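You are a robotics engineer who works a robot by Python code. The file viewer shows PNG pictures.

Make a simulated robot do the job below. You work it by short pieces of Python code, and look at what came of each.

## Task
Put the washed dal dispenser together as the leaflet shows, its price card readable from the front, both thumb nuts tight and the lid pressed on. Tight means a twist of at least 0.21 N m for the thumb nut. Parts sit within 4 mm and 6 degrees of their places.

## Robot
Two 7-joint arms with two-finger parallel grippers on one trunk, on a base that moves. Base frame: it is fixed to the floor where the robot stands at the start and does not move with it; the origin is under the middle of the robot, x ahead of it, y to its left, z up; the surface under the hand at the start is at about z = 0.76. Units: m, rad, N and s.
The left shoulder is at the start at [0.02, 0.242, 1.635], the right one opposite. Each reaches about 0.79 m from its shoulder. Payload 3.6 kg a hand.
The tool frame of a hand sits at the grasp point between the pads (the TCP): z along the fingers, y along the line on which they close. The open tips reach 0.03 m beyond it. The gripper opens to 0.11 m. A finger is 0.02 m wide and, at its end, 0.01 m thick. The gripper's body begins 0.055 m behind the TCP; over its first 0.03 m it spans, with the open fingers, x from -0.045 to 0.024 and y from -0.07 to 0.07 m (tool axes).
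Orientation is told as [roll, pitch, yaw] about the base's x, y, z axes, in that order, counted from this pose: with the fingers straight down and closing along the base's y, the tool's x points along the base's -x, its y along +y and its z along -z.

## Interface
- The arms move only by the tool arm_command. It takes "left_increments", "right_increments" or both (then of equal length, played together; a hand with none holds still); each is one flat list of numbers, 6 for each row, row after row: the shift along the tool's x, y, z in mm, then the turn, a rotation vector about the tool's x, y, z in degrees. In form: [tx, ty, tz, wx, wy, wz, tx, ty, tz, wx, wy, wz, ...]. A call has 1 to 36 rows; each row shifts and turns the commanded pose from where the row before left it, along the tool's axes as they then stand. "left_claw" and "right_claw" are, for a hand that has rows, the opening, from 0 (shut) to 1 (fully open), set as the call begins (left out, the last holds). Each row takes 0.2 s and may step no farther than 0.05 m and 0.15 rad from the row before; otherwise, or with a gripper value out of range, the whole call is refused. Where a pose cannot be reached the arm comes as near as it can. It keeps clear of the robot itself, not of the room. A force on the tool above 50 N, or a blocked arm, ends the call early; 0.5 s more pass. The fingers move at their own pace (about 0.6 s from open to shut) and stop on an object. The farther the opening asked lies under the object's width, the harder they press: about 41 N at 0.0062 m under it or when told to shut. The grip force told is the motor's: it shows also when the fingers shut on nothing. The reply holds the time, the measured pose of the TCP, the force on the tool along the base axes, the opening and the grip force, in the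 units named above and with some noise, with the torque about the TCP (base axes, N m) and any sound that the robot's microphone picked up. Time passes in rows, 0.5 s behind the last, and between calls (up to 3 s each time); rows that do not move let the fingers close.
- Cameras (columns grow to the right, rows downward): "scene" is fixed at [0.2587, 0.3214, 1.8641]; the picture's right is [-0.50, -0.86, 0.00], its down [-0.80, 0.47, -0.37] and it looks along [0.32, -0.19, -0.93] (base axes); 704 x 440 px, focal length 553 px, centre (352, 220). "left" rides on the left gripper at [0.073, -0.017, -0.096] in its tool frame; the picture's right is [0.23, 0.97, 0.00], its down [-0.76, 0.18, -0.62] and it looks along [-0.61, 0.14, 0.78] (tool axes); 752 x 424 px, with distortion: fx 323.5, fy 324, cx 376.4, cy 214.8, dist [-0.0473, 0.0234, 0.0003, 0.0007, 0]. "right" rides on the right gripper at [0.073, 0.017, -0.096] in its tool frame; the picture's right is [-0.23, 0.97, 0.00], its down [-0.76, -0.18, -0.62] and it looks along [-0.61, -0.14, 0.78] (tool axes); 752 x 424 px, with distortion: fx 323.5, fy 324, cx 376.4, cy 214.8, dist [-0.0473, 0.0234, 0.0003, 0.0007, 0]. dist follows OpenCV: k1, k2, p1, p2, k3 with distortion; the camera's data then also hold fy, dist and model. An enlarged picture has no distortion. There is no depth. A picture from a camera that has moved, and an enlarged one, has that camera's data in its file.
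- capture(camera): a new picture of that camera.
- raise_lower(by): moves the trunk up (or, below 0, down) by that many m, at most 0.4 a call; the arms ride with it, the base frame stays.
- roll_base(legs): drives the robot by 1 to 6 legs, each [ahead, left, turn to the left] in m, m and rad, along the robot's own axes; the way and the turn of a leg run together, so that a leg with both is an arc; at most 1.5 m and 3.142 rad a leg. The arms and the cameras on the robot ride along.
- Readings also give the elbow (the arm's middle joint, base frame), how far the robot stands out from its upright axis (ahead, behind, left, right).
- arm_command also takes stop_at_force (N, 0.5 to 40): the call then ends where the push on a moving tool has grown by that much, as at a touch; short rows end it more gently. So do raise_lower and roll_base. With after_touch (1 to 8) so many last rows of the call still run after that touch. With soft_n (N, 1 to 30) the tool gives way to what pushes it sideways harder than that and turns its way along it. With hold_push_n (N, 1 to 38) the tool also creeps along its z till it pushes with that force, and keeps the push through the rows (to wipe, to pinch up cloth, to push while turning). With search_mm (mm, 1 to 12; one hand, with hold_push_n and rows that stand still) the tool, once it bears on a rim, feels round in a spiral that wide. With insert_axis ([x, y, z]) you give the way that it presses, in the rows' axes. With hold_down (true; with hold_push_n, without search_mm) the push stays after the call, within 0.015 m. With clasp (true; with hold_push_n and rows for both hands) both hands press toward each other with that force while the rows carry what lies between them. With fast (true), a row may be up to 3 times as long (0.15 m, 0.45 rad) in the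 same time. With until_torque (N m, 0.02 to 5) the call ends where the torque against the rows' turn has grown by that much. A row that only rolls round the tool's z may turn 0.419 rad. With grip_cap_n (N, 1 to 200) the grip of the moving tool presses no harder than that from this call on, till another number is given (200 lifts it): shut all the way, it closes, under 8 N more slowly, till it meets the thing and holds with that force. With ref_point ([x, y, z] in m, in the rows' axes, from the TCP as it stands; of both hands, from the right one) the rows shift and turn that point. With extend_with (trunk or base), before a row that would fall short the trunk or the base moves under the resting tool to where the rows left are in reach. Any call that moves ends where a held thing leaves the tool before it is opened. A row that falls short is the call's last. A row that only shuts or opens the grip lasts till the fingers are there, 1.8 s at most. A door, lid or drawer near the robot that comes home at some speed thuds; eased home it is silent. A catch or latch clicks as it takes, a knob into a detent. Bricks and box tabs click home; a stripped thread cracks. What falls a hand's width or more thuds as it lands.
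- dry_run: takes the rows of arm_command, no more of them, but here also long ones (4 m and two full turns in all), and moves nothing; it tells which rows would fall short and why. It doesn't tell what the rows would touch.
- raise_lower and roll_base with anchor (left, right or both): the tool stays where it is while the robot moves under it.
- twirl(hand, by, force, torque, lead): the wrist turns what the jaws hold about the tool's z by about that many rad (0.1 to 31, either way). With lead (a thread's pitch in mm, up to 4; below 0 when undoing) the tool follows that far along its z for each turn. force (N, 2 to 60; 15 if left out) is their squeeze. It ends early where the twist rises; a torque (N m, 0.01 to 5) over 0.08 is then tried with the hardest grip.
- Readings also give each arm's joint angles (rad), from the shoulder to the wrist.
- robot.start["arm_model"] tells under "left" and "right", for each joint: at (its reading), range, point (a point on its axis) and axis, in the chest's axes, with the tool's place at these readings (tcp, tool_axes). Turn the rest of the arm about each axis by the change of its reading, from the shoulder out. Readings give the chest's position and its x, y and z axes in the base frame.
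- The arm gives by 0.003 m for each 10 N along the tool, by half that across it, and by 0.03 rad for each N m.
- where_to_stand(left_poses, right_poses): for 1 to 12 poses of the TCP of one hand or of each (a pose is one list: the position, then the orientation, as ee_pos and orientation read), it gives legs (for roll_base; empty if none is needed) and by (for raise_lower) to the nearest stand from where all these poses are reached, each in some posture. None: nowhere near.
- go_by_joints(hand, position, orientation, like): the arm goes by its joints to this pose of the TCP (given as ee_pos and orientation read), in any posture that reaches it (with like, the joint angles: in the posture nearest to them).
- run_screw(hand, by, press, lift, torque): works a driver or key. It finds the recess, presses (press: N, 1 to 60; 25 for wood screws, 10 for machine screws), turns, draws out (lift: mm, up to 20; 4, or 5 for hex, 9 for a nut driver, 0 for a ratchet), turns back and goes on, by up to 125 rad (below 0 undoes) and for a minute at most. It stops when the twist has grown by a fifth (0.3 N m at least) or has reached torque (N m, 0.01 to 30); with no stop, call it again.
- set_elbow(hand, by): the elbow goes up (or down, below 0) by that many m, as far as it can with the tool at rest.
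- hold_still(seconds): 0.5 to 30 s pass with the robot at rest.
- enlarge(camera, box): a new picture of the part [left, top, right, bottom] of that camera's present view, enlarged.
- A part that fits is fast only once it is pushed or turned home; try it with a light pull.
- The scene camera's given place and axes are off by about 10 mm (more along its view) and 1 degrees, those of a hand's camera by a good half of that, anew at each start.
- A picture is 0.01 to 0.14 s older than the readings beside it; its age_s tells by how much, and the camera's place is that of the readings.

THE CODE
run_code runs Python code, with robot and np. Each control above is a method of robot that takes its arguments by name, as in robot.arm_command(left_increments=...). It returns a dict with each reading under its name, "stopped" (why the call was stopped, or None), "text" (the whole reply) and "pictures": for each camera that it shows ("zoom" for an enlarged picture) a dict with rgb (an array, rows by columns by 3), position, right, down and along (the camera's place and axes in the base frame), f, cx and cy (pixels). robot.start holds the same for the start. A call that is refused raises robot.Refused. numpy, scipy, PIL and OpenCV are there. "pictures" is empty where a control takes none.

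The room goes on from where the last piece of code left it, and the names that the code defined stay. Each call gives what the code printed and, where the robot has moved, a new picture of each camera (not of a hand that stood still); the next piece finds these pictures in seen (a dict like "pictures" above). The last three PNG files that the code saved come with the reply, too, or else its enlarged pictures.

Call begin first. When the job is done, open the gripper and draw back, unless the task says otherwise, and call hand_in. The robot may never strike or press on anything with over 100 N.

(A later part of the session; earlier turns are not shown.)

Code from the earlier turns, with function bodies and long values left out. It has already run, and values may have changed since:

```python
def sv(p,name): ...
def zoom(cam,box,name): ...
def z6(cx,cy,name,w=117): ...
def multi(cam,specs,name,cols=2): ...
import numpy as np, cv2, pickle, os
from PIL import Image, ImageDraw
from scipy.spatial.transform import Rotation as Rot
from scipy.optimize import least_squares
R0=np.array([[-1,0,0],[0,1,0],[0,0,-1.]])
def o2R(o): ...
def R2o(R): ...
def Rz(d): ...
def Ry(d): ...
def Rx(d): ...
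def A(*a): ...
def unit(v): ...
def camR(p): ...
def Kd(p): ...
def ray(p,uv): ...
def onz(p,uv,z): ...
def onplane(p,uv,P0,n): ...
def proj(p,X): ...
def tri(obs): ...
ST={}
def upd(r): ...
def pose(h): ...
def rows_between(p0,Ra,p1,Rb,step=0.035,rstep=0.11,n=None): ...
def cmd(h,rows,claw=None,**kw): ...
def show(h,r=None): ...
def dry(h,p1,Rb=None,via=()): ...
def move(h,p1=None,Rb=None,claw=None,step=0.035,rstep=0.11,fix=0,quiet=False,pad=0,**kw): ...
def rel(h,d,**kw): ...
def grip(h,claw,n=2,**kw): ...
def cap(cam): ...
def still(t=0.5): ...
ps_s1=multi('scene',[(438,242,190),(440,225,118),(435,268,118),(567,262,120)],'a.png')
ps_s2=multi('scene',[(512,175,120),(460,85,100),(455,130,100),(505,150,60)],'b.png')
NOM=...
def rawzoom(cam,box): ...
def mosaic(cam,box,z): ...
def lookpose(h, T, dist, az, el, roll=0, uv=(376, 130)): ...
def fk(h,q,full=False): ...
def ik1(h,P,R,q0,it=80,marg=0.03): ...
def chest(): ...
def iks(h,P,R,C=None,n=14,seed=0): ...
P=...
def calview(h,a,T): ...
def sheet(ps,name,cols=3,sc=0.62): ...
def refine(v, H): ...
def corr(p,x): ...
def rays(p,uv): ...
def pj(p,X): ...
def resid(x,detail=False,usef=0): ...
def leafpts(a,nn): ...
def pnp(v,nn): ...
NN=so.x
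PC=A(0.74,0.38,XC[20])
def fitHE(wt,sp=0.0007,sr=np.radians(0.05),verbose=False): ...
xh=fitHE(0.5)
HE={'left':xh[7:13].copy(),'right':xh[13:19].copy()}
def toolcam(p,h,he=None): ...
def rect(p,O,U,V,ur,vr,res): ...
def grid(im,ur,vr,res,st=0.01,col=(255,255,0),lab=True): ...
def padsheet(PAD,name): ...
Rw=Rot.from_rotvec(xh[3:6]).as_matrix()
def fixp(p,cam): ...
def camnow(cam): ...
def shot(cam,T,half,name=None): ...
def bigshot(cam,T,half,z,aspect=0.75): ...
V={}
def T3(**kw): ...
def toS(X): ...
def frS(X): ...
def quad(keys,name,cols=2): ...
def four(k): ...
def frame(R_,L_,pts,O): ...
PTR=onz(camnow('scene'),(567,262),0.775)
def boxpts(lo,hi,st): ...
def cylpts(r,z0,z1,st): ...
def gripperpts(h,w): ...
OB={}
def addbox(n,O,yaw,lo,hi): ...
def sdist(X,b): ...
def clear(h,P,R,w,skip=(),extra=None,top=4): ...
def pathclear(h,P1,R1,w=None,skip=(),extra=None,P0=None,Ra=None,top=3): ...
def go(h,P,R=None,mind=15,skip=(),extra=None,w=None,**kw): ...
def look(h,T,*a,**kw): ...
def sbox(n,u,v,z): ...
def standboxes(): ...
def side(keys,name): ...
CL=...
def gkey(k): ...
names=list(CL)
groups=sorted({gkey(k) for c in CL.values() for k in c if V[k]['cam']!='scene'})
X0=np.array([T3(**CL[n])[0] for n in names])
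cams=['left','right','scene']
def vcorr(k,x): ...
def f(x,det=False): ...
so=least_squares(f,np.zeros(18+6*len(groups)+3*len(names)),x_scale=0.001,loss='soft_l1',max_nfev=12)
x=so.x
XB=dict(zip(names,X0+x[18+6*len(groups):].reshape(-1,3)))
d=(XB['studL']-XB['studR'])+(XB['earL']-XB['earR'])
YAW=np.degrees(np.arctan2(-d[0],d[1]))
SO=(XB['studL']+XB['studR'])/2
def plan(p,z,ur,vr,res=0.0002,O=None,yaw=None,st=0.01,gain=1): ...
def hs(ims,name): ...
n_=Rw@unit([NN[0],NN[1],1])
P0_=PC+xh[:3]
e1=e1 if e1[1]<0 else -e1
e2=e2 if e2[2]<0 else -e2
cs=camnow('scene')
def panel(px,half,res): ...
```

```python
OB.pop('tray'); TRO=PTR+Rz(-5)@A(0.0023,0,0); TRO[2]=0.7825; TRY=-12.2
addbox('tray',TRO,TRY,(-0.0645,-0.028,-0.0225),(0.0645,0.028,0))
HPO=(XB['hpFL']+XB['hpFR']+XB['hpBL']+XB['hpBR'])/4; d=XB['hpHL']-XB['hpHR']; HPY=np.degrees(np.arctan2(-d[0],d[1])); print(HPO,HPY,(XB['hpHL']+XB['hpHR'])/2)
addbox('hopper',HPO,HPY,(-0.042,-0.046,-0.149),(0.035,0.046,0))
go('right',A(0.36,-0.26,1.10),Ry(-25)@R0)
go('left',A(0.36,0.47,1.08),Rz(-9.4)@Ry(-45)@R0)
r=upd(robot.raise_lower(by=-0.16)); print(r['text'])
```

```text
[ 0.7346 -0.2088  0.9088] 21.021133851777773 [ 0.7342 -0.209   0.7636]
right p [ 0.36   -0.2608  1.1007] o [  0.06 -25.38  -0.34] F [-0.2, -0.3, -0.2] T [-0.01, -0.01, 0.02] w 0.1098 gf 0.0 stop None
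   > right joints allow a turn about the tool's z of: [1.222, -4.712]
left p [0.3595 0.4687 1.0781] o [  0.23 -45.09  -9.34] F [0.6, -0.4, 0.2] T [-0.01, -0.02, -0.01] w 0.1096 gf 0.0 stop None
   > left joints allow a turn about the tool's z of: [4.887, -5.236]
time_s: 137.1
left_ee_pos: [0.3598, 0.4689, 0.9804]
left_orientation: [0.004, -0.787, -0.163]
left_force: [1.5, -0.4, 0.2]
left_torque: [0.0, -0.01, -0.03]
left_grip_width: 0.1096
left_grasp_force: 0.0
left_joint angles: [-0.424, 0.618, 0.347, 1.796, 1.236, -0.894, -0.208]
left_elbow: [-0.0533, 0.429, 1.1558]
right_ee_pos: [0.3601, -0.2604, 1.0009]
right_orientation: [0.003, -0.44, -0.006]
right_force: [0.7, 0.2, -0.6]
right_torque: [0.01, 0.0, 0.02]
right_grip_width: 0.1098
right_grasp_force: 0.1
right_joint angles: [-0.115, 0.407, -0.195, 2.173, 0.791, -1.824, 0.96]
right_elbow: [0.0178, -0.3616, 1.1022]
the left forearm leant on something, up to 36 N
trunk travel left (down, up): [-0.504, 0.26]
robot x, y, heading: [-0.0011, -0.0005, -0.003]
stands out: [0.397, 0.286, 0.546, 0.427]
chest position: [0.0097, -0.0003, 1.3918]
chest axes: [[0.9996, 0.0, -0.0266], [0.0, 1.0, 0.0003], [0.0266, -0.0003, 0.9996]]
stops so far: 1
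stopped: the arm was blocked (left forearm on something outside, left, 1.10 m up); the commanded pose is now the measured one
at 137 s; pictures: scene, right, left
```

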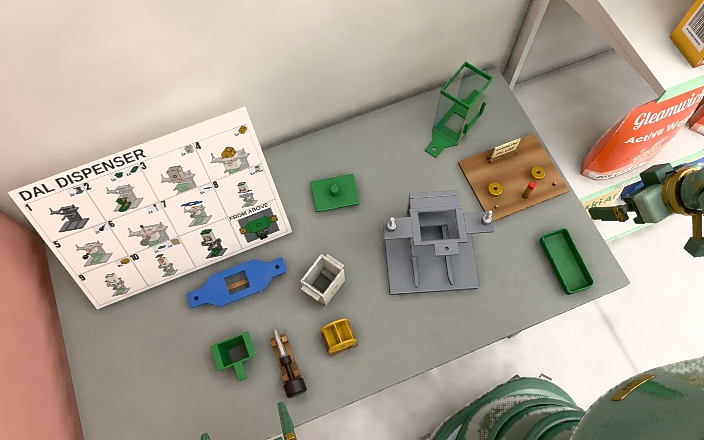

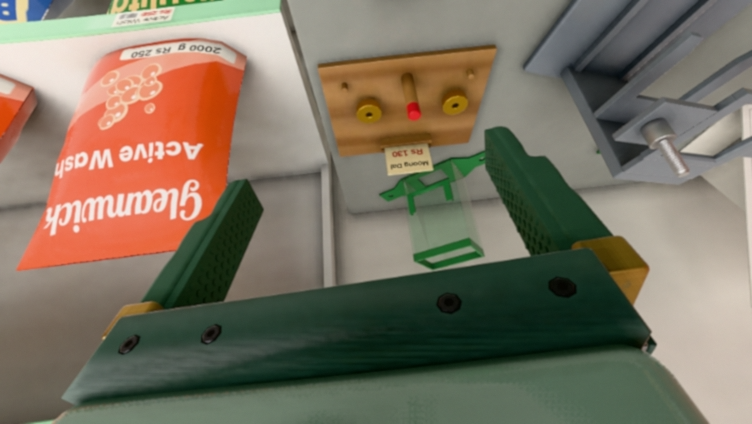

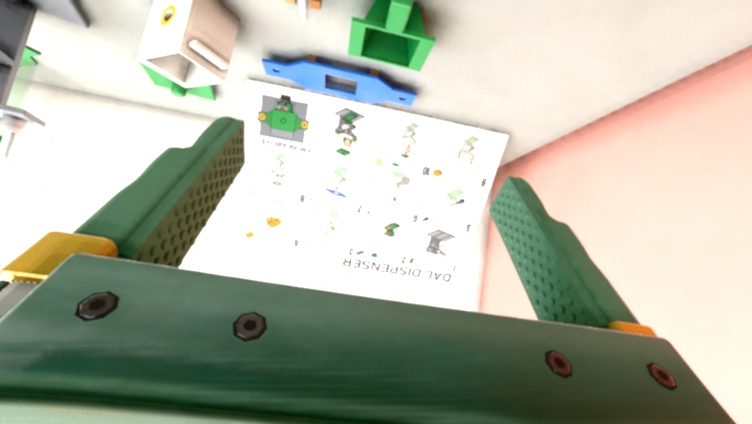

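```python
r=upd(robot.raise_lower(by=0.07)); print(r['text'])
for a in [(A(0.36,0.05,1.2),Rz(120)@Ry(-45)@R0),(A(0.36,0.0,1.2),Rz(125)@Ry(-35)@R0)]:
    print(dry('right',*a),pathclear('right',*a))
```

```text
time_s: 138.5
left_ee_pos: [0.3593, 0.469, 1.0492]
left_orientation: [0.004, -0.787, -0.16]
left_force: [0.7, -0.2, -0.4]
left_torque: [0.03, -0.01, 0.0]
left_grip_width: 0.1096
left_grasp_force: 0.1
left_joint angles: [-0.532, 0.984, 0.087, 1.785, 1.094, -0.504, 0.082]
left_elbow: [-0.0373, 0.5021, 1.297]
right_ee_pos: [0.3605, -0.2581, 1.0701]
right_orientation: [0.003, -0.44, -0.006]
right_force: [0.4, -0.9, -0.7]
right_torque: [-0.03, -0.05, -0.04]
right_grip_width: 0.1098
right_grasp_force: 0.1
right_joint angles: [-0.119, 0.356, -0.168, 2.155, 0.782, -1.843, 0.918]
right_elbow: [0.0171, -0.3485, 1.1655]
the left forearm leant on something, up to 11 N
trunk travel left (down, up): [-0.574, 0.19]
robot x, y, heading: [-0.0011, -0.0005, -0.003]
stands out: [0.397, 0.286, 0.573, 0.411]
chest position: [0.0057, -0.0005, 1.4596]
chest axes: [[0.9999, 0.0, -0.011], [0.0, 1.0, -0.0001], [0.011, 0.0001, 0.9999]]
stops so far: 1
every row is in reach [(70.0, 'fing', 'shelf', 0.0)]
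every row is in reach [(70.0, 'fing', 'shelf', 0.0)]
at 138 s; pictures: scene, right, left
```

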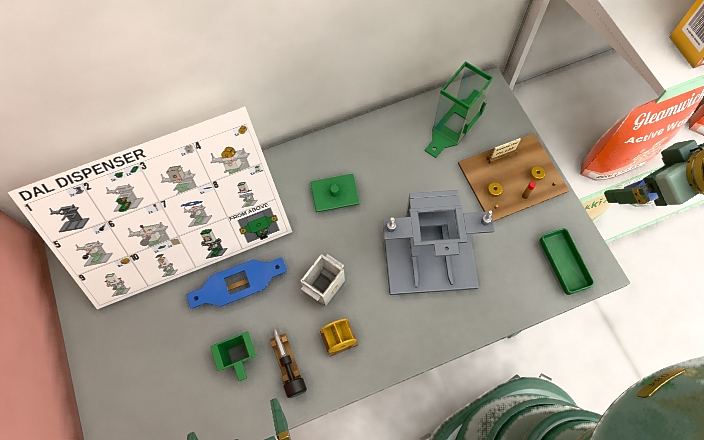

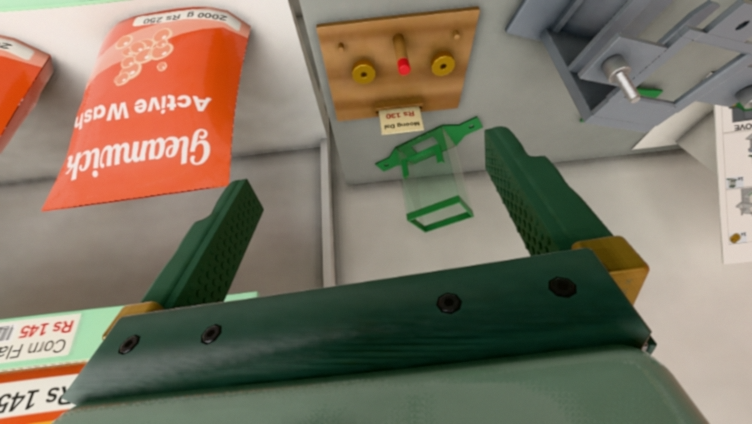

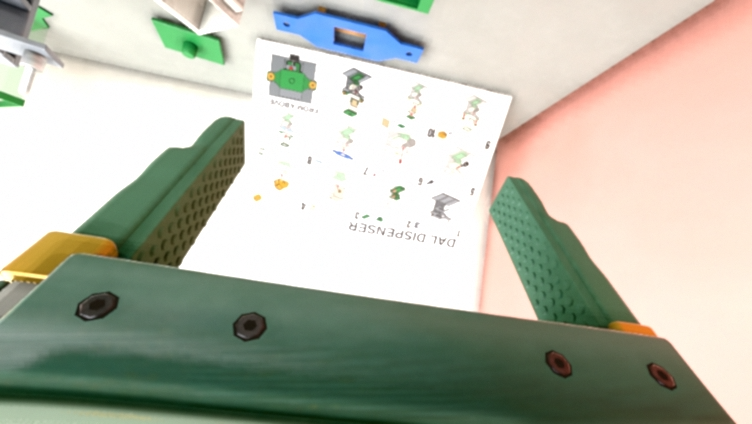

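```python
go('right',A(0.36,0.03,1.2),Rz(115)@Ry(-55)@R0); r=still(); print(r['text'])
V['o1']=fixp(rawzoom('right',[0,0,752,424]),'right'); sv(V['o1'],'a.png')
go('right',A(0.46,0.05,1.25),Rz(125)@Ry(-45)@R0); r=still()
V['o2']=fixp(rawzoom('right',[0,0,752,424]),'right'); sv(V['o2'],'b.png')
```

```text
right p [0.3608 0.0296 1.2008] o [ -0.06 -55.12 115.22] F [0.3, 0.7, 0.2] T [0.02, 0.03, -0.01] w 0.1098 gf 0.1 stop None
   > right joints allow a turn about the tool's z of: [4.363, -2.793]
   > stops so far: 1
time_s: 143.2
left_ee_pos: [0.3594, 0.4693, 1.0491]
left_orientation: [0.001, -0.786, -0.162]
left_force: [-0.9, 0.5, -0.2]
left_mean force: [0.16, -0.18, -0.19]
left_torque: [0.02, 0.02, 0.03]
left_grip_width: 0.1096
left_grasp_force: 0.0
left_joint angles: [-0.529, 0.983, 0.084, 1.78, 1.096, -0.503, 0.077]
left_elbow: [-0.0373, 0.5021, 1.297]
right_ee_pos: [0.3608, 0.0294, 1.2008]
right_orientation: [-0.002, -0.963, 2.01]
right_force: [0.4, 0.3, -0.5]
right_mean force: [-0.36, 0.23, -0.02]
right_torque: [0.0, 0.01, -0.01]
right_grip_width: 0.1098
right_grasp_force: 0.0
right_joint angles: [0.585, 0.19, -0.646, 1.662, 2.054, -1.939, -0.433]
right_elbow: [0.2127, -0.2818, 1.2135]
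trunk travel left (down, up): [-0.574, 0.19]
robot x, y, heading: [-0.0011, -0.0005, -0.003]
stands out: [0.48, 0.286, 0.574, 0.352]
chest position: [0.0045, 0.0002, 1.4604]
chest axes: [[0.9999, 0.0, -0.0108], [0.0, 1.0, -0.0002], [0.0108, 0.0002, 0.9999]]
stops so far: 1
right p [0.4581 0.0485 1.2491] o [  0.17 -44.98 124.96] F [-0.2, -0.2, -0.4] T [-0.01, 0.0, 0.0] w 0.1098 gf 0.1 stop None
   > right joints allow a turn about the tool's z of: [4.014, -2.793]
   > stops so far: 1
at 145 s; pictures: scene, right, a.png, b.png
```

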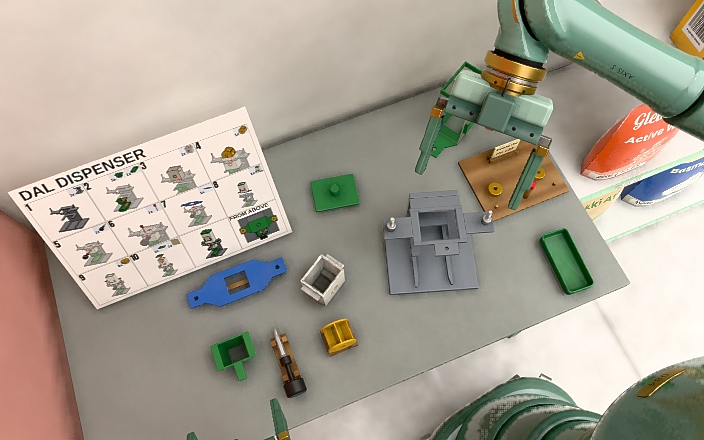

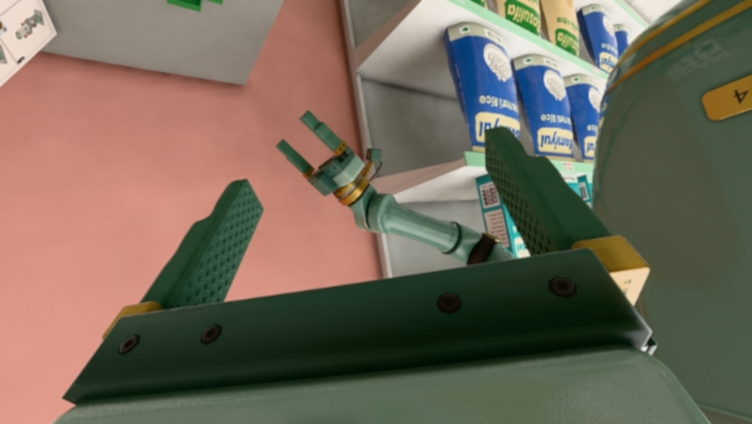

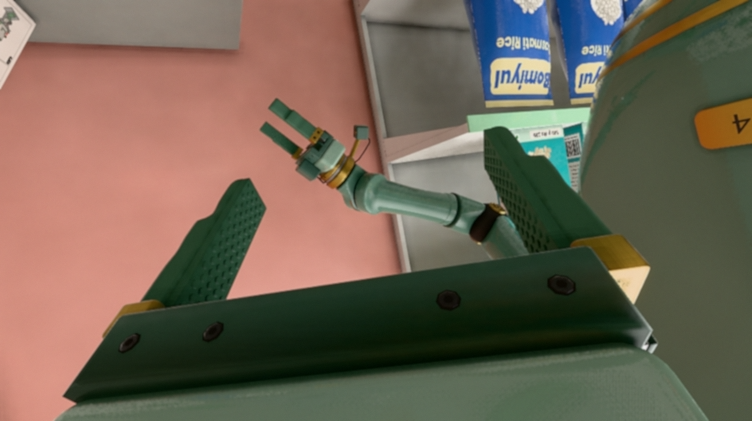

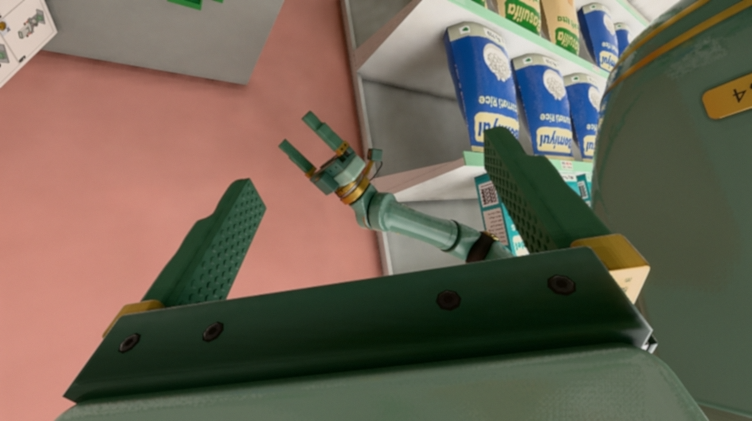

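```python
print(T3(o1=(470,131),o2=(467,164)),T3(o1=(467,115),o2=(464,152)),T3(o1=(390,160),o2=(383,200)))
print(T3(o1=(487,106),o2=(473,151)))
p=fixp(rawzoom('right',[420,130,630,270]),'right'); sv(p,'a.png'); V['o3']=p
for uv in[(594,163),(530,158)]: print(onz(V['o2'],uv,1.055))
for uv in[(417,0),(500,15),(605,72)]: print(onz(V['o2'],uv,0.68))
```

```text
(array([-0.004 ,  0.4593,  1.0991]), array([0.19, 0.19])) (array([-0.0115,  0.4698,  1.0654]), array([1.71, 1.71])) (array([0.0449, 0.7964, 1.0995]), array([5.27, 5.27]))
(array([-0.1467,  0.5731,  1.024 ]), array([1.08, 1.08]))
[-0.7941  0.6111  1.055 ]
[-0.3468  0.5487  1.055 ]
[0.037  0.4731 0.68  ]
[-0.2222  0.4521  0.68  ]
[-0.9576  0.5709  0.68  ]
at 145 s; pictures: a.png
```

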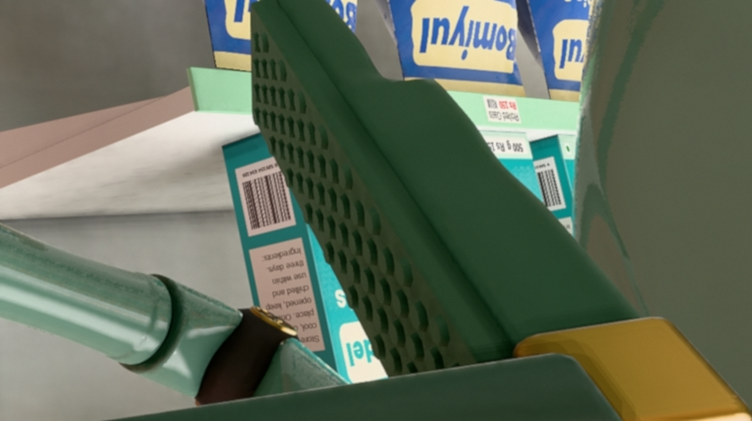

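```python
addbox('lshelf',(-0.004,0.459,0),-8.3,(-1.5,0,0),(0,0.4,1.9))
def elbowclear(h):
    c,Rc=chest(); pts=fk(h,ST[h+'_joint angles'],True)[2]@Rc.T+c
    X=np.vstack([np.linspace(pts[1],pts[3],8),np.linspace(pts[3],pts[5],8)])
    return min((round(float(sdist(X,OB[n]).min()-0.048)*1000),n) for n in OB)
print(elbowclear('left'))
go('left',A(0.44,0.44,1.04),None); print(ST['left_elbow'],elbowclear('left'))
go('right',A(0.42,0.02,1.25),Rz(125)@Ry(-52)@R0)
go('left',A(0.50,0.36,1.02),None); print(ST['left_elbow'],elbowclear('left'))
still(); p=fixp(rawzoom('right',[280,40,630,237]),'right'); sv(p,'a.png')
```

```text
(-87, 'lshelf')
left p [0.4405 0.4404 1.0416] o [  0.06 -45.03  -9.28] F [-0.1, 0.1, -0.9] T [-0.02, 0.0, 0.03] w 0.1096 gf 0.1 stop None
   > left joints allow a turn about the tool's z of: [5.585, -5.061]
   > stops so far: 1
[0.0299, 0.4768, 1.2534] (-18, 'lshelf')
right p [0.4193 0.0205 1.2515] o [  0.23 -51.85 124.73] F [0.1, 0.4, -0.1] T [0.03, 0.03, 0.02] w 0.1098 gf 0.0 stop None
   > right joints allow a turn about the tool's z of: [4.014, -2.967]
   > stops so far: 1
left p [0.4988 0.3606 1.0178] o [  0.06 -45.03  -9.28] F [0.1, -0.6, -0.7] T [-0.02, 0.0, -0.01] w 0.1096 gf 0.0 stop None
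   > left joints allow a turn about the tool's z of: [5.585, -2.967]
   > stops so far: 1
[0.081, 0.4153, 1.206] (50, 'lshelf')
at 149 s; pictures: scene, right, left, a.png
```

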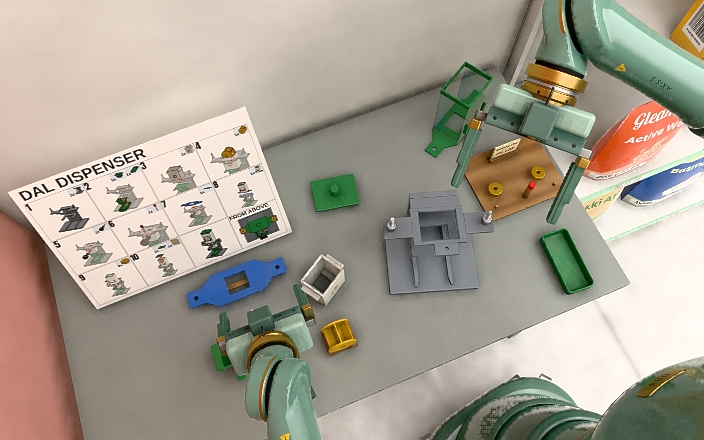

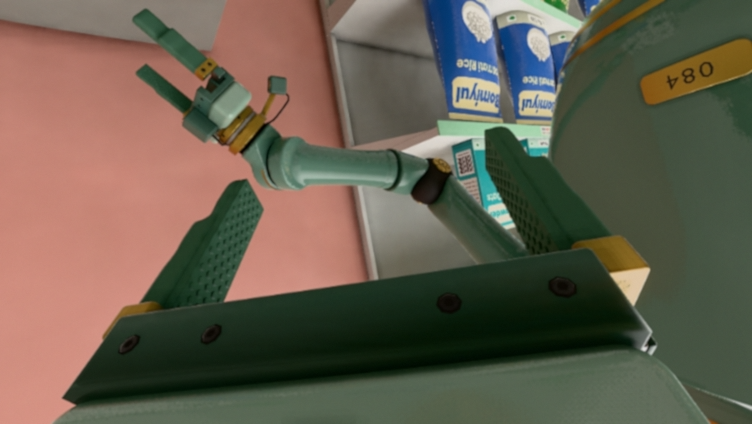

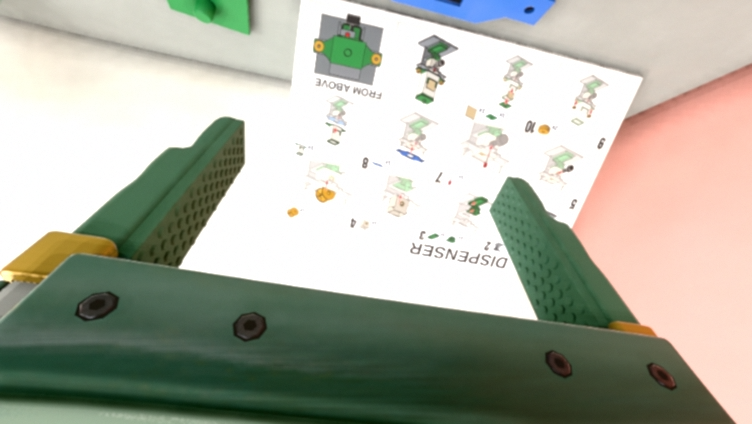

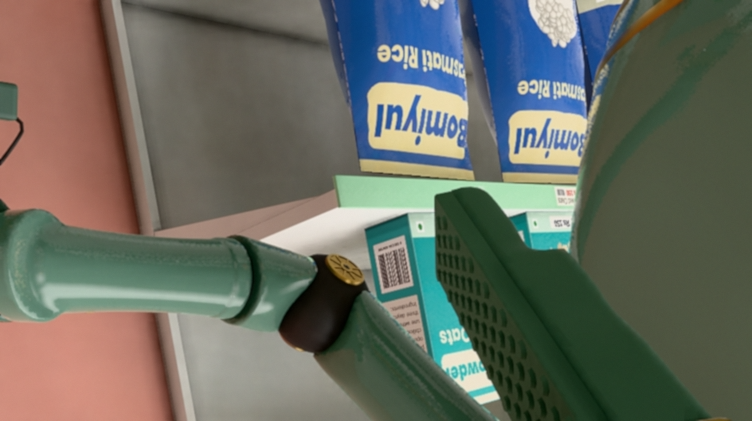

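```python
def elbowpath(h,P1,R1,C=None):
    P0,Ra=pose(h); c,Rc=chest() if C is None else C; q=np.array(ST[h+'_joint angles'])
    rv=Rot.from_matrix(Ra.T@R1).as_rotvec(); n=int(max(np.linalg.norm(P1-P0)/0.03,np.linalg.norm(rv)/0.15))+2; best=(999,None,None)
    for t in np.linspace(0,1,n):
        q,e=ik1(h,Rc.T@(P0+t*(P1-P0)-c),Rc.T@Ra@Rot.from_rotvec(rv*t).as_matrix(),q,it=15)
        pts=fk(h,q,True)[2]@Rc.T+c
        X=np.vstack([np.linspace(pts[1],pts[3],6),np.linspace(pts[3],pts[5],10)])
        d=min((round(float(sdist(X,OB[n_]).min()-0.048)*1000),n_) for n_ in OB)
        if d[0]<best[0]: best=(d[0],d[1],round(float(t),2))
    return best,pts[3]
def go(h,P,R=None,mind=15,skip=(),extra=None,w=None,mine=30,**kw):
    P=np.array(P,float); R=pose(h)[1] if R is None else R
    c=pathclear(h,P,R,w,skip,extra)
    if c and c[0][0]<mind: raise RuntimeError('too close %s'%c)
    e,ep=elbowpath(h,P,R)
    if e[0]<mine: raise RuntimeError('arm too close %s'%(e,))
    t=dry(h,P,R)
    if 'every row' not in t: raise RuntimeError(t)
    r=move(h,P,R,**kw)
    ec=elbowclear(h)
    if ec[0]<60: print('   elbow',ST[h+'_elbow'],'predicted',ep,ec)
    if r['stopped'] and 'stop_at_force' not in kw: raise RuntimeError(r['stopped'])
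    return r
def show(h,r=None):
    p,R=pose(h)
    print(h,'p',p,'S',(toS(p)*1000).round(1),'o',np.round(np.degrees(ST[h+'_orientation']),2),'F',ST[h+'_force'],'T',ST[h+'_torque'],'w',ST[h+'_grip_width'],'gf',ST[h+'_grasp_force'],'stop',None if r is None else r['stopped'])
    if r is not None:
        for l in r['text'].split('\n'):
            if (not any(l.startswith(s) for s in('time_s','left_','right_','trunk','robot x','stands','chest','stops so','stopped')) and 'joints allow' not in l) or l.startswith(h+'_mean'): print('   >',l)
def trunk(by,**kw):
    r=upd(robot.raise_lower(by=by,**kw)); print('trunk',ST['chest position'],'L',ST['left_ee_pos'],ST['left_elbow'],elbowclear('left'),'R',ST['right_ee_pos'],ST['right_elbow'],elbowclear('right'),r['stopped'])
    for l in r['text'].split('\n'):
        if not any(l.startswith(s) for s in('time_s','left_','right_','trunk','robot x','stands','chest','stops so','stopped')) and 'joints allow' not in l: print('   >',l)
    return r
go('right',A(0.40,-0.21,1.12),Ry(-25)@R0)
r=upd(robot.set_elbow(hand='left',by=-0.03)); print(ST['left_elbow'],elbowclear('left'))
trunk(-0.05); trunk(-0.05)
Rch=Rz(-9.3)@Ry(-45)@R0
CHO=np.mean([XB[k] for k in('chFR','chFL','chBR','chBL')],0); d=XB['chFL']-XB['chFR']+XB['chBL']-XB['chBR']; CHY=np.degrees(np.arctan2(-d[0],d[1])); print(CHO,CHY)
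Rch=Rz(CHY)@Ry(-45)@R0
Pch=CHO+Rz(CHY)@A(-0.046,0,-0.006)-Rch[:,2]*0.018
print(Pch,dry('left',Pch,Rch),elbowpath('left',Pch,Rch),clear('left',Pch,Rch,0.04,skip=['chute']))
```

```text
right p [ 0.4024 -0.2081  1.1185] S [   8.7 -247.5 1118.5] o [  0.   -24.69   0.  ] F [-0.4, -1.3, -0.3] T [0.02, -0.03, 0.0] w 0.1098 gf 0.0 stop None
[0.0766, 0.3611, 1.1793] (76, 'lshelf')
trunk [0.0083, 0.0001, 1.4104] L [0.4984, 0.3603, 0.97] [0.0805, 0.4074, 1.1479] (52, 'lshelf') R [0.4021, -0.2095, 1.0688] [0.1065, -0.3687, 1.1337] (150, 'shelf') None
trunk [0.0139, -0.0004, 1.3614] L [0.4986, 0.3595, 0.92] [0.0878, 0.4329, 1.1161] (48, 'lshelf') R [0.4014, -0.2088, 1.0194] [0.0978, -0.343, 1.0712] (150, 'shelf') None
[0.525  0.4499 0.7997] -8.951031917921505
[0.467  0.459  0.8064] every row is in reach ((45, 'lshelf', 0.17), array([0.1164, 0.43  , 1.1249])) [(18.2, 'fing', 'table'), (26.7, 'body', 'shaft'), (29.8, 'fing', 'shaft'), (43.7, 'cam', 'table')]
at 157 s; pictures: scene, right, left
```

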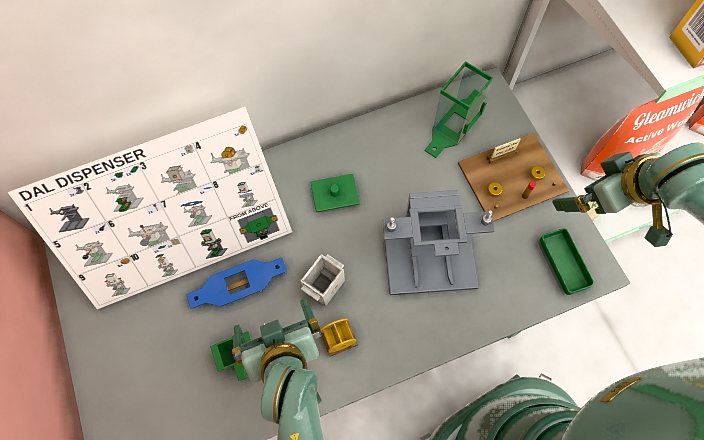

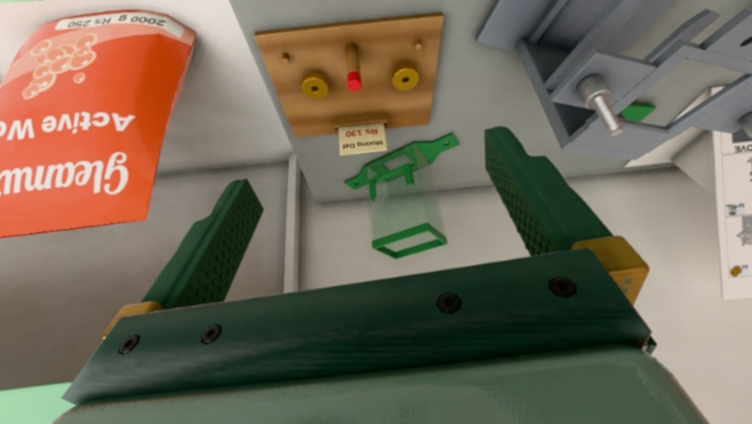

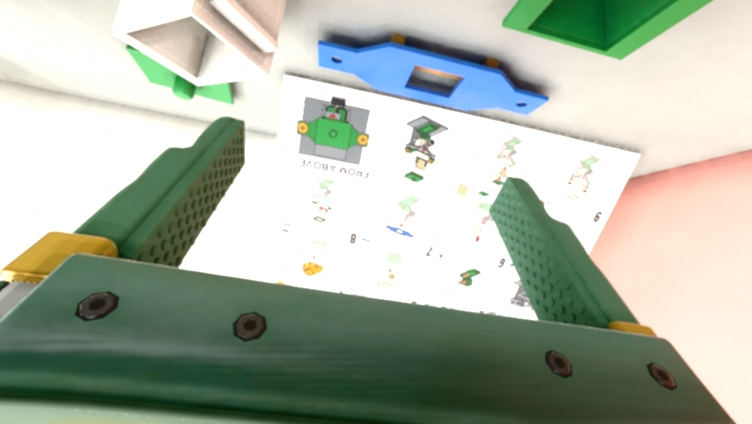

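```python
def claw(w): return min(1,max(0,w/0.11))
go('left',A(0.485,0.41,0.885),Rch,claw=claw(0.04))
go('left',Pch+A(0,0,0.05),Rch)
go('left',Pch+A(0,0,0.025),Rch,skip=['chute'],fix=1); still()
def draw(p,segs,col=(255,0,0),im=None):
    im=p['rgb'].copy() if im is None else im
    for s_ in segs:
        uv=(pj(p,np.array(s_))-0.5)
        cv2.polylines(im,[np.round(uv*16).astype(np.int32)],False,col,1,cv2.LINE_AA,4)
    return im
def boxsegs(O,R,lo,hi):
    c=np.array([[x,y,z] for x in(lo[0],hi[0]) for y in(lo[1],hi[1]) for z in(lo[2],hi[2])])@R.T+O
    return [c[[i,j]] for i in range(8) for j in range(i+1,8) if bin(i^j).count('1')==1]
def chutesegs(O,R): return boxsegs(O,R,(-0.025,-0.038,-0.003),(0.025,0.038,0))+boxsegs(O,R,(-0.057,-0.008,-0.012),(-0.025,0.008,0))
p=shot('left',CHO+A(-0.02,0,-0.005),0.075); Image.fromarray(draw(p,chutesegs(CHO,Rz(CHY)))).save('a.png')
```

```text
left p [0.4847 0.4114 0.8841] S [-198.6  342.   884.1] o [  0.11 -45.03  -9.34] F [0.1, 0.8, -0.5] T [0.0, -0.05, 0.02] w 0.0403 gf 0.1 stop None
   elbow [0.0844, 0.4504, 1.1309] predicted [0.0864 0.4492 1.1326] (43, 'lshelf')
left p [0.4671 0.4592 0.8548] S [-236.   376.6  854.8] o [  0.11 -45.15  -8.65] F [0.2, -0.4, -0.1] T [-0.02, -0.02, -0.02] w 0.0403 gf 0.1 stop None
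   elbow [0.0944, 0.468, 1.1506] predicted [0.095  0.4678 1.1534] (45, 'lshelf')
left p [0.4665 0.459  0.8323] S [-236.4  376.2  832.3] o [  0.11 -45.09  -9.28] F [0.0, -0.1, -0.2] T [0.0, -0.01, 0.03] w 0.0403 gf 0.1 stop None
   elbow [0.1042, 0.4562, 1.1429] predicted [0.1056 0.4529 1.1414] (56, 'lshelf')
at 160 s; pictures: scene, left, a.png
```

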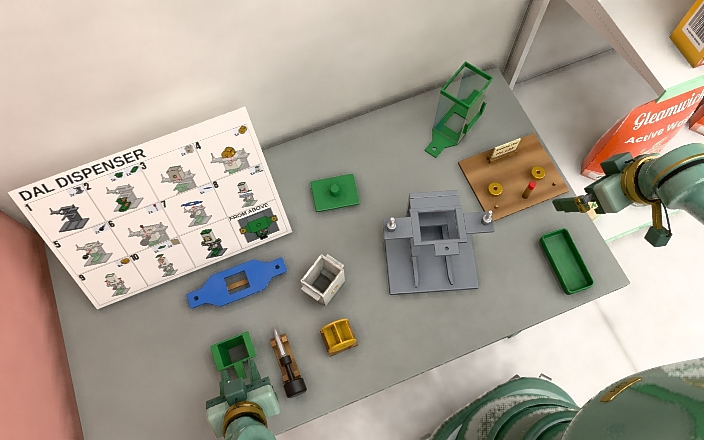

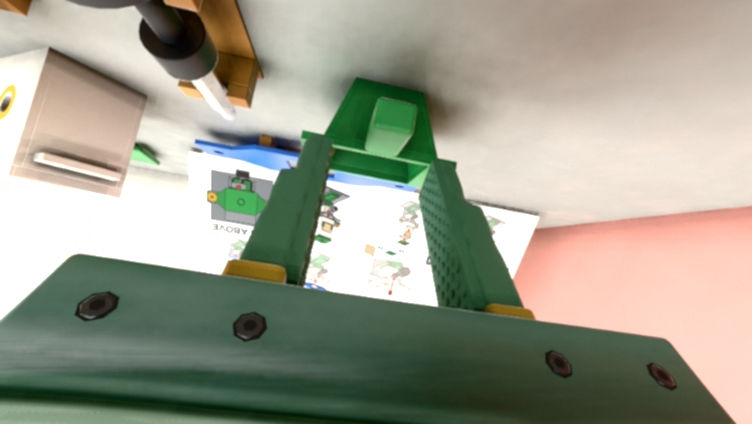

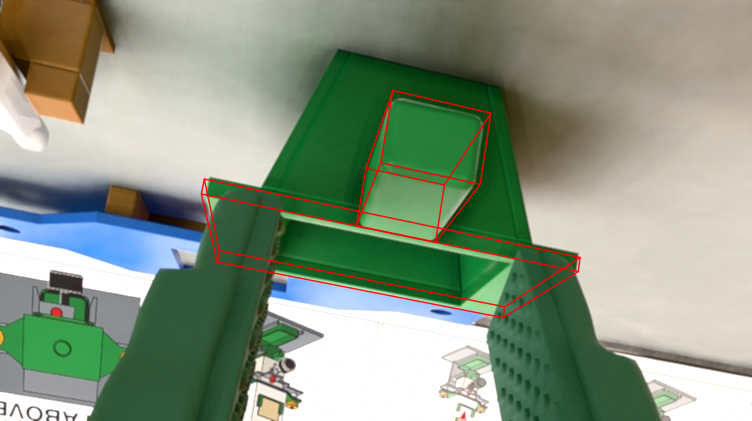

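```python
go('left',Pch,Rch,skip=['chute'],fix=1,step=0.01)
grip('left',0,n=3,grip_cap_n=30); still()
def grasp(h,O,R):
    P,RR=pose(h); return RR.T@(O-P),RR.T@R
def held(h,G):
    P,RR=pose(h); return P+RR@G[0],RR@G[1]
def tcpfor(G,O,R):
    RR=R@G[1].T; return np.array(O)-RR@G[0],RR
Gch=grasp('left',CHO,Rz(CHY)); OB.pop('chute')
go('left',pose('left')[0]+A(0.005,0,0.06),Rch,step=0.015); still()
O,R=held('left',Gch)
p=shot('left',O+A(-0.02,0,-0.015),0.075); p2=shot('scene',O,0.1)
hs([draw(p,chutesegs(O,R)),draw(p2,chutesegs(O,R))],'a.png')
```

```text
left p [0.4674 0.458  0.8071] S [-235.2  375.7  807.1] o [  0.17 -45.03  -8.77] F [-0.3, 0.4, 1.0] T [-0.03, -0.01, 0.02] w 0.0403 gf 0.1 stop None
left p [0.467  0.4581 0.807 ] S [-235.6  375.6  807. ] o [  0.   -45.09  -8.82] F [0.5, -0.6, 0.9] T [0.05, -0.06, 0.01] w 0.0149 gf 24.1 stop None
   > left_mean force: [0.05, -0.1, 0.58]
left p [0.4716 0.4582 0.8659] S [-231.5  377.8  865.9] o [ -0.06 -44.92  -9.11] F [1.5, -0.1, -0.3] T [0.01, 0.02, 0.0] w 0.0149 gf 24.7 stop None
   elbow [0.099, 0.4788, 1.1687] predicted [0.0988 0.4747 1.1624] (49, 'lshelf')
at 166 s; pictures: scene, left, a.png
```

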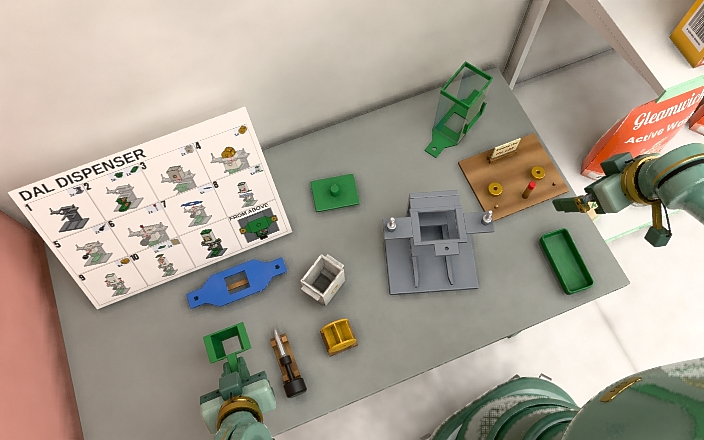

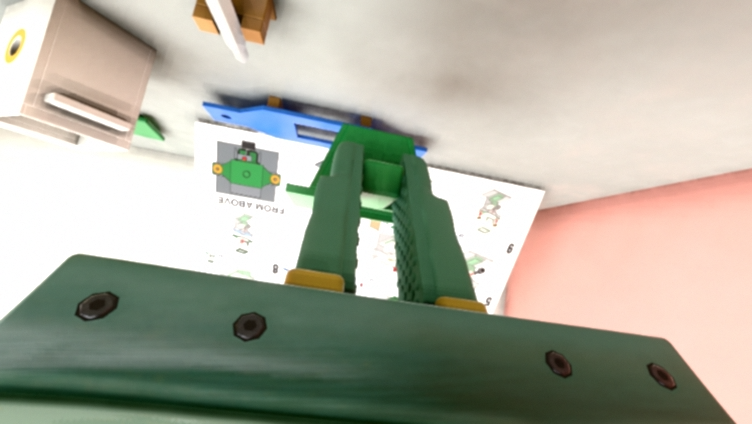

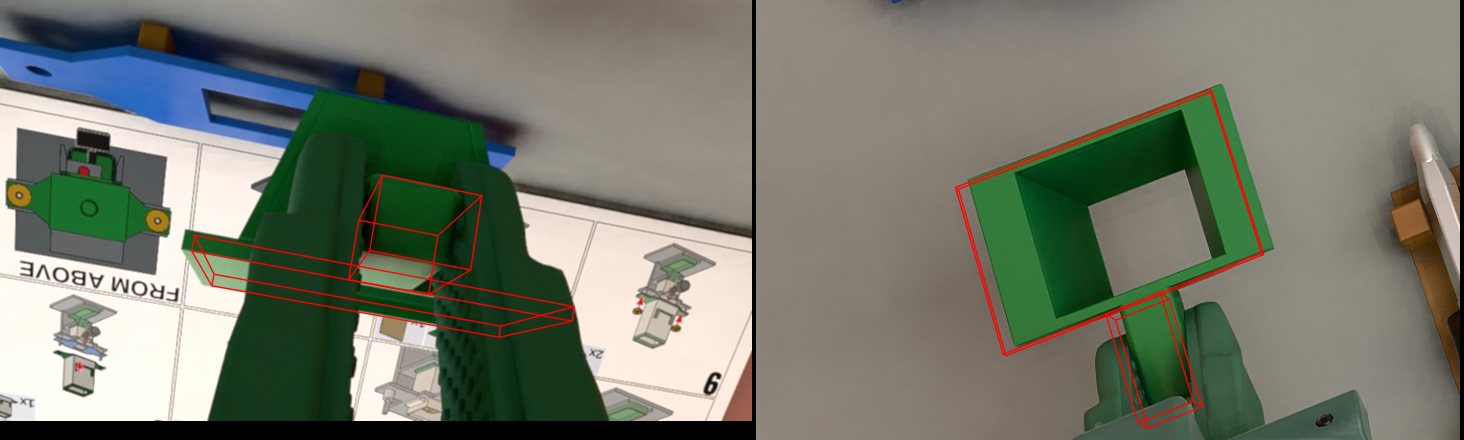

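```python
print(Gch[0]*1000, pose('left')[0], p['raw']['position'], pose('left')[0]+pose('left')[1]@NOM['left'][0])
def fitpose(O,R,obs,prior=(0.003,np.radians(3)),verbose=True):
    # obs: list of (picture, point in the part's frame, pixel)
    pr=np.r_[np.broadcast_to(prior[0],3),np.broadcast_to(prior[1],3)]
    def f(x):
        R2=R@Rot.from_rotvec(x[3:]).as_matrix(); O2=O+R@x[:3]
        return np.r_[np.concatenate([(pj(pp,(O2+R2@np.array(X))[None])[0]-uv)/1.2 for pp,X,uv in obs]),x/pr]
    so=least_squares(f,np.zeros(6),x_scale=0.001); x=so.x
    if verbose: print('shift mm',(x[:3]*1000).round(2),'turn',np.degrees(x[3:]).round(2),'res',(so.fun[:-6]*1.2).round(1))
    return O+R@x[:3],R@Rot.from_rotvec(x[3:]).as_matrix()
O2,R2=fitpose(O,R,[(p2,(0.025,-0.038,0),(1222-756,85)),(p2,(0.025,0.038,0),(968-756,181)),(p2,(-0.025,0.038,0),(1016-756,346)),(p2,(-0.025,-0.038,0),(1273-756,247)),
  (p,(-0.025,-0.038,-0.003),(184,230)),(p,(-0.025,-0.038,0),(182,246)),(p,(-0.02,-0.019,-0.0395),(320,89)),(p,(-0.02,0.019,-0.0395),(482,124))])
G2=grasp('left',O2,R2); print(G2[0]*1000, np.degrees(Rot.from_matrix(R2).as_euler('xyz')))
```

```text
[-36.2059   0.7846  46.6456] [0.4716 0.4582 0.8657] [0.3506 0.4584 0.8808] [0.3509 0.4604 0.8821]
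shift mm [ 0.59 -2.92  0.59] turn [ 0.03 -2.95 -0.89] res [-2.6 -1.1 -4.1 -2.9 -4.7  0.9 -2.5  2.8 -2.  -0.7 -3.3 -1.4 -7.4 -3.4  5.   1.3]
[-37.0348  -2.1411  46.6403] [  0.0076  -2.7768 -10.1688]
at 166 s; pictures: none, as the robot has not moved
```

```python
lib6=r'''
EST={}; LAST={}
SIGP=0.00065; SIGR=np.radians(0.12)
def rawpose(h): return np.array(ST[h+'_ee_pos'],float), o2R(ST[h+'_orientation'])
def reset(h):
    P,R=rawpose(h); EST[h]=[P,R,SIGP**2,SIGR**2]; LAST[h]=P.copy()
def pose(h): return EST[h][0].copy(),EST[h][1].copy()
def fuse(h,P,R,sp,sr):
    e=EST[h]; k=e[2]/(e[2]+sp**2); kr=e[3]/(e[3]+sr**2)
    e[0]=e[0]+k*(P-e[0]); e[2]*=(1-k)
    e[1]=e[1]@Rot.from_rotvec(kr*Rot.from_matrix(e[1].T@R).as_rotvec()).as_matrix(); e[3]*=(1-kr)
INN=[]
def measure(h,force=False):
    P,R=rawpose(h)
    d=P-EST[h][0]; dr=Rot.from_matrix(R@EST[h][1].T).as_rotvec()
    if np.linalg.norm(d)>0.004 or np.linalg.norm(dr)>0.02:
        print('   (%s pose reset: off by'%h,(d*1000).round(1),np.degrees(dr).round(2),')'); reset(h); return
    if force or np.linalg.norm(P-LAST[h])>0.0006:
        INN.append(np.r_[d*1000,np.degrees(dr)]); fuse(h,P,R,SIGP,SIGR); LAST[h]=P.copy()
def store(r):
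    for k,v in r.items():
        if k not in('pictures','text'): ST[k]=v
def upd(r):
    store(r)
    for h in('left','right'): measure(h)
    return r
def cmd(h,rows,claw=None,**kw):
    a={h+'_increments':[float(x) for r in rows for x in r]}
    if claw is not None: a[h+'_claw']=float(claw)
    a.update(kw); r=robot.arm_command(**a); store(r)
    o='right' if h=='left' else 'left'; measure(o)
    if r['stopped'] or any(k in kw for k in('hold_push_n','soft_n','ref_point','extend_with')): reset(h); return r
    e=EST[h]; L=0;Lr=0
    for row in rows:
        e[0]=e[0]+e[1]@np.array(row[:3],float)/1000; e[1]=e[1]@Rot.from_rotvec(np.radians(row[3:])).as_matrix()
        L+=np.linalg.norm(row[:3])/1000; Lr+=np.radians(np.linalg.norm(row[3:]))
    if L>0 or Lr>0:
        e[2]+=(0.0001)**2+(0.003*L)**2+(0.0005*Lr)**2; e[3]+=np.radians(0.02)**2+(0.005*L)**2+(0.002*Lr)**2
    measure(h,force=(L>0.003 or Lr>0.02))
    return r
def move(h,p1=None,Rb=None,claw=None,step=0.035,rstep=0.11,fix=0,quiet=False,pad=0,**kw):
    p0,Ra=pose(h)
    p1=p0 if p1 is None else np.array(p1,float); Rb=Ra if Rb is None else Rb
    rows=rows_between(p0,Ra,p1,Rb,step,rstep)+[[0]*6]*pad
    for i in range(0,len(rows),36):
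        r=cmd(h,rows[i:i+36],claw,**kw)
        if r['stopped']: break
    for k in range(fix):
        if r['stopped']: break
        p0,Ra=pose(h)
        e=np.linalg.norm(p1-p0); er=np.linalg.norm(Rot.from_matrix(Ra.T@Rb).as_rotvec())
        if e<0.0003 and er<0.002: break
        if e>0.012 or er>0.06: print('far off',e,er); break
        r=cmd(h,rows_between(p0,Ra,p1,Rb)+[[0]*6])
    if not quiet or r['stopped']: show(h,r)
    return r
def fixp(p,cam):
    q=dict(p); q['rgb']=np.asarray(p['rgb']).astype(np.uint8)
    q['raw']={k:np.array(p[k]) for k in('position','right','down','along')}; q['cam']=cam
    if cam=='scene': return corr(q,HE[cam])
    Rm=camR(p)@camR(dict(zip(('right','down','along'),NOM[cam][1].T))).T
    Pm=np.array(p['position'])-EST[cam][1]@NOM[cam][0]
    if np.linalg.norm(Pm-EST[cam][0])>0.005: print('camera place and TCP differ',Pm-EST[cam][0])
    elif np.linalg.norm(np.array(p['position'])-LAST.get(cam+'cam',np.zeros(3)))>0.0006:
        fuse(cam,Pm,Rm,SIGP,np.radians(0.09)); LAST[cam+'cam']=np.array(p['position'])
    return attach(q)
def attach(q):
    P,R=pose(q['cam']); c=toolcam(q,q['cam']); c['tcp']=P;c['R']=R
    c['position']=P+R@c['position']; c['right'],c['down'],c['along']=(R@camR(c)).T
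    return c
def trunk(by,**kw):
    z0=ST['chest position'][2]; r=robot.raise_lower(by=by,**kw); store(r)
    for h in('left','right'): reset(h)
    print('trunk',ST['chest position'],'L',ST['left_ee_pos'],ST['left_elbow'],elbowclear('left'),'R',ST['right_ee_pos'],ST['right_elbow'],elbowclear('right'),r['stopped'])
    for l in r['text'].split('\n'):
        if not any(l.startswith(s) for s in('time_s','left_','right_','trunk','robot x','stands','chest','stops so','stopped')) and 'joints allow' not in l: print('   >',l)
    return r
def fitpart(h,G,obs,prior=(0.003,np.radians(3))):
    # pose of a held part in the tool frame, from the hand's own pictures
    return fitpose(G[0],G[1],[(toolcam(pp,h),X,uv) for pp,X,uv in obs],prior)
'''
open('lib6.py','w').write(lib6); exec(lib6)
reset('left');reset('right')
p=shot('left',O+A(-0.02,0,-0.015),0.075)
G0=(Gch[0]*A(1,0,1),Gch[1])
Gch2=G0
O,R=held('left',G0); print(pose('left')[0])
hs([draw(p,chutesegs(O,R)),draw(p2,chutesegs(O,R))],'a.png')
```

```text
[0.4714 0.4572 0.865 ]
at 166 s; pictures: a.png
```

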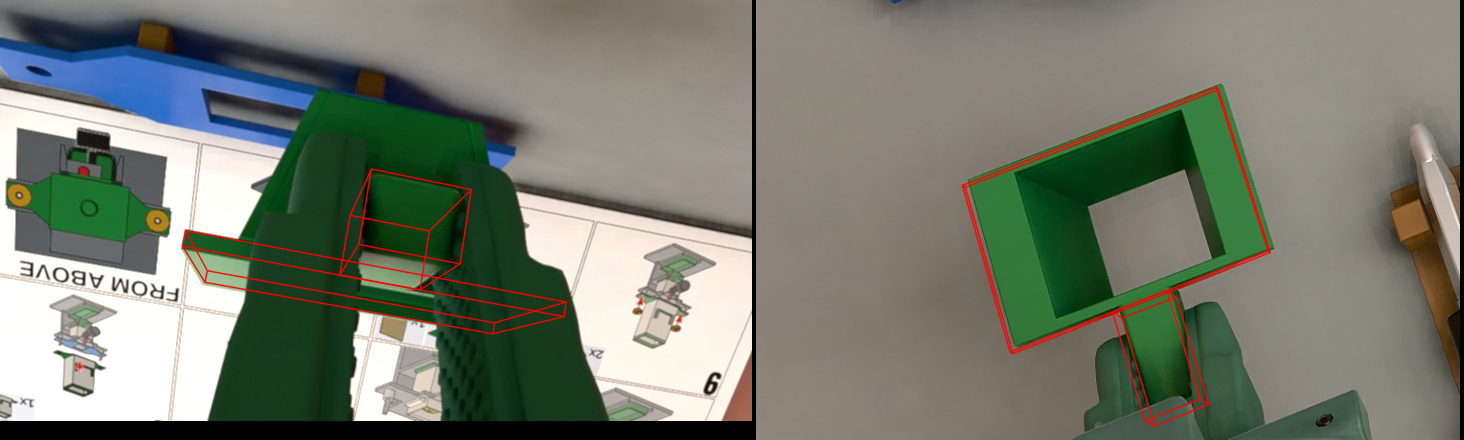

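```python
Gch=G0
def partpts(G,pts): return pts@G[1].T+G[0]
CHP=np.vstack([boxpts((-0.025,-0.038,-0.003),(0.025,0.038,0),0.004),boxpts((-0.022,-0.023,-0.04),(0.022,0.023,-0.003),0.005)])
ex=partpts(Gch,CHP)
RS=Rz(YAW)
go('left',A(0.475,0.37,0.915),Rch,extra=ex)
P,R=tcpfor(Gch,frS((-0.10,0,0.90)),RS); go('left',P,R,extra=ex)
P,R=tcpfor(Gch,frS((-0.08,0,0.8555)),RS); go('left',P,R,extra=ex,fix=1); still()
def standsegs():
    s_=[]
    s_.append(frS([(-0.034,0.0456,0.85),(-0.034,0.0335,0.85),(-0.021,0.0285,0.85),(0.025,0.0285,0.85),(0.025,-0.0285,0.85),(-0.021,-0.0285,0.85),(-0.034,-0.0335,0.85),(-0.034,-0.0456,0.85),(0.056,-0.0456,0.85),(0.056,0.0456,0.85),(-0.034,0.0456,0.85)]))
    s_.append(frS([(-0.0355,0.0477,0.915),(-0.0355,0.0118,0.915),(-0.0575,0.0118,0.915),(-0.0575,-0.0299,0.915),(-0.0355,-0.0299,0.915),(-0.0355,-0.0477,0.915),(-0.0193,-0.0477,0.915),(-0.0193,-0.0993,0.915),(0.0195,-0.0993,0.915),(0.0195,-0.0477,0.915),(0.036,-0.0477,0.915),(0.036,0.0477,0.915),(0.0195,0.0477,0.915),(0.0195,0.0993,0.915),(-0.0193,0.0993,0.915),(-0.0193,0.0477,0.915),(-0.0355,0.0477,0.915)]))
    for g in(-1,1): s_.append(frS([(0.056,g*0.0377,0.777),(-0.075,g*0.0377,0.777),(-0.075,g*0.034,0.777),(-0.06,g*0.030,0.777),(0.056,g*0.030,0.777)]))
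    return s_
O,R=held('left',Gch)
p=shot('left',frS((-0.05,0,0.84)),0.09); O,R=held('left',Gch); p2=shot('scene',frS((-0.05,0,0.85)),0.1)
hs([draw(p,standsegs(),(255,255,0),draw(p,chutesegs(O,R))),draw(p2,standsegs(),(255,255,0),draw(p2,chutesegs(O,R)))],'a.png'); print(toS(O)*1000,np.array(INN).round(2))
```

```text
Traceback (most recent call last):
  File "code45", line 7, in <module>
    go('left',A(0.475,0.37,0.915),Rch,extra=ex)
    ~~^^^^^^^^^^^^^^^^^^^^^^^^^^^^^^^^^^^^^^^^^
  File "code40", line 17, in go
    if e[0]<mine: raise RuntimeError('arm too close %s'%(e,))
                  ^^^^^^^^^^^^^^^^^^^^^^^^^^^^^^^^^^^^^^^^^^^
RuntimeError: arm too close (29, 'lshelf', 1.0)
at 166 s; pictures: none, as the robot has not moved
```

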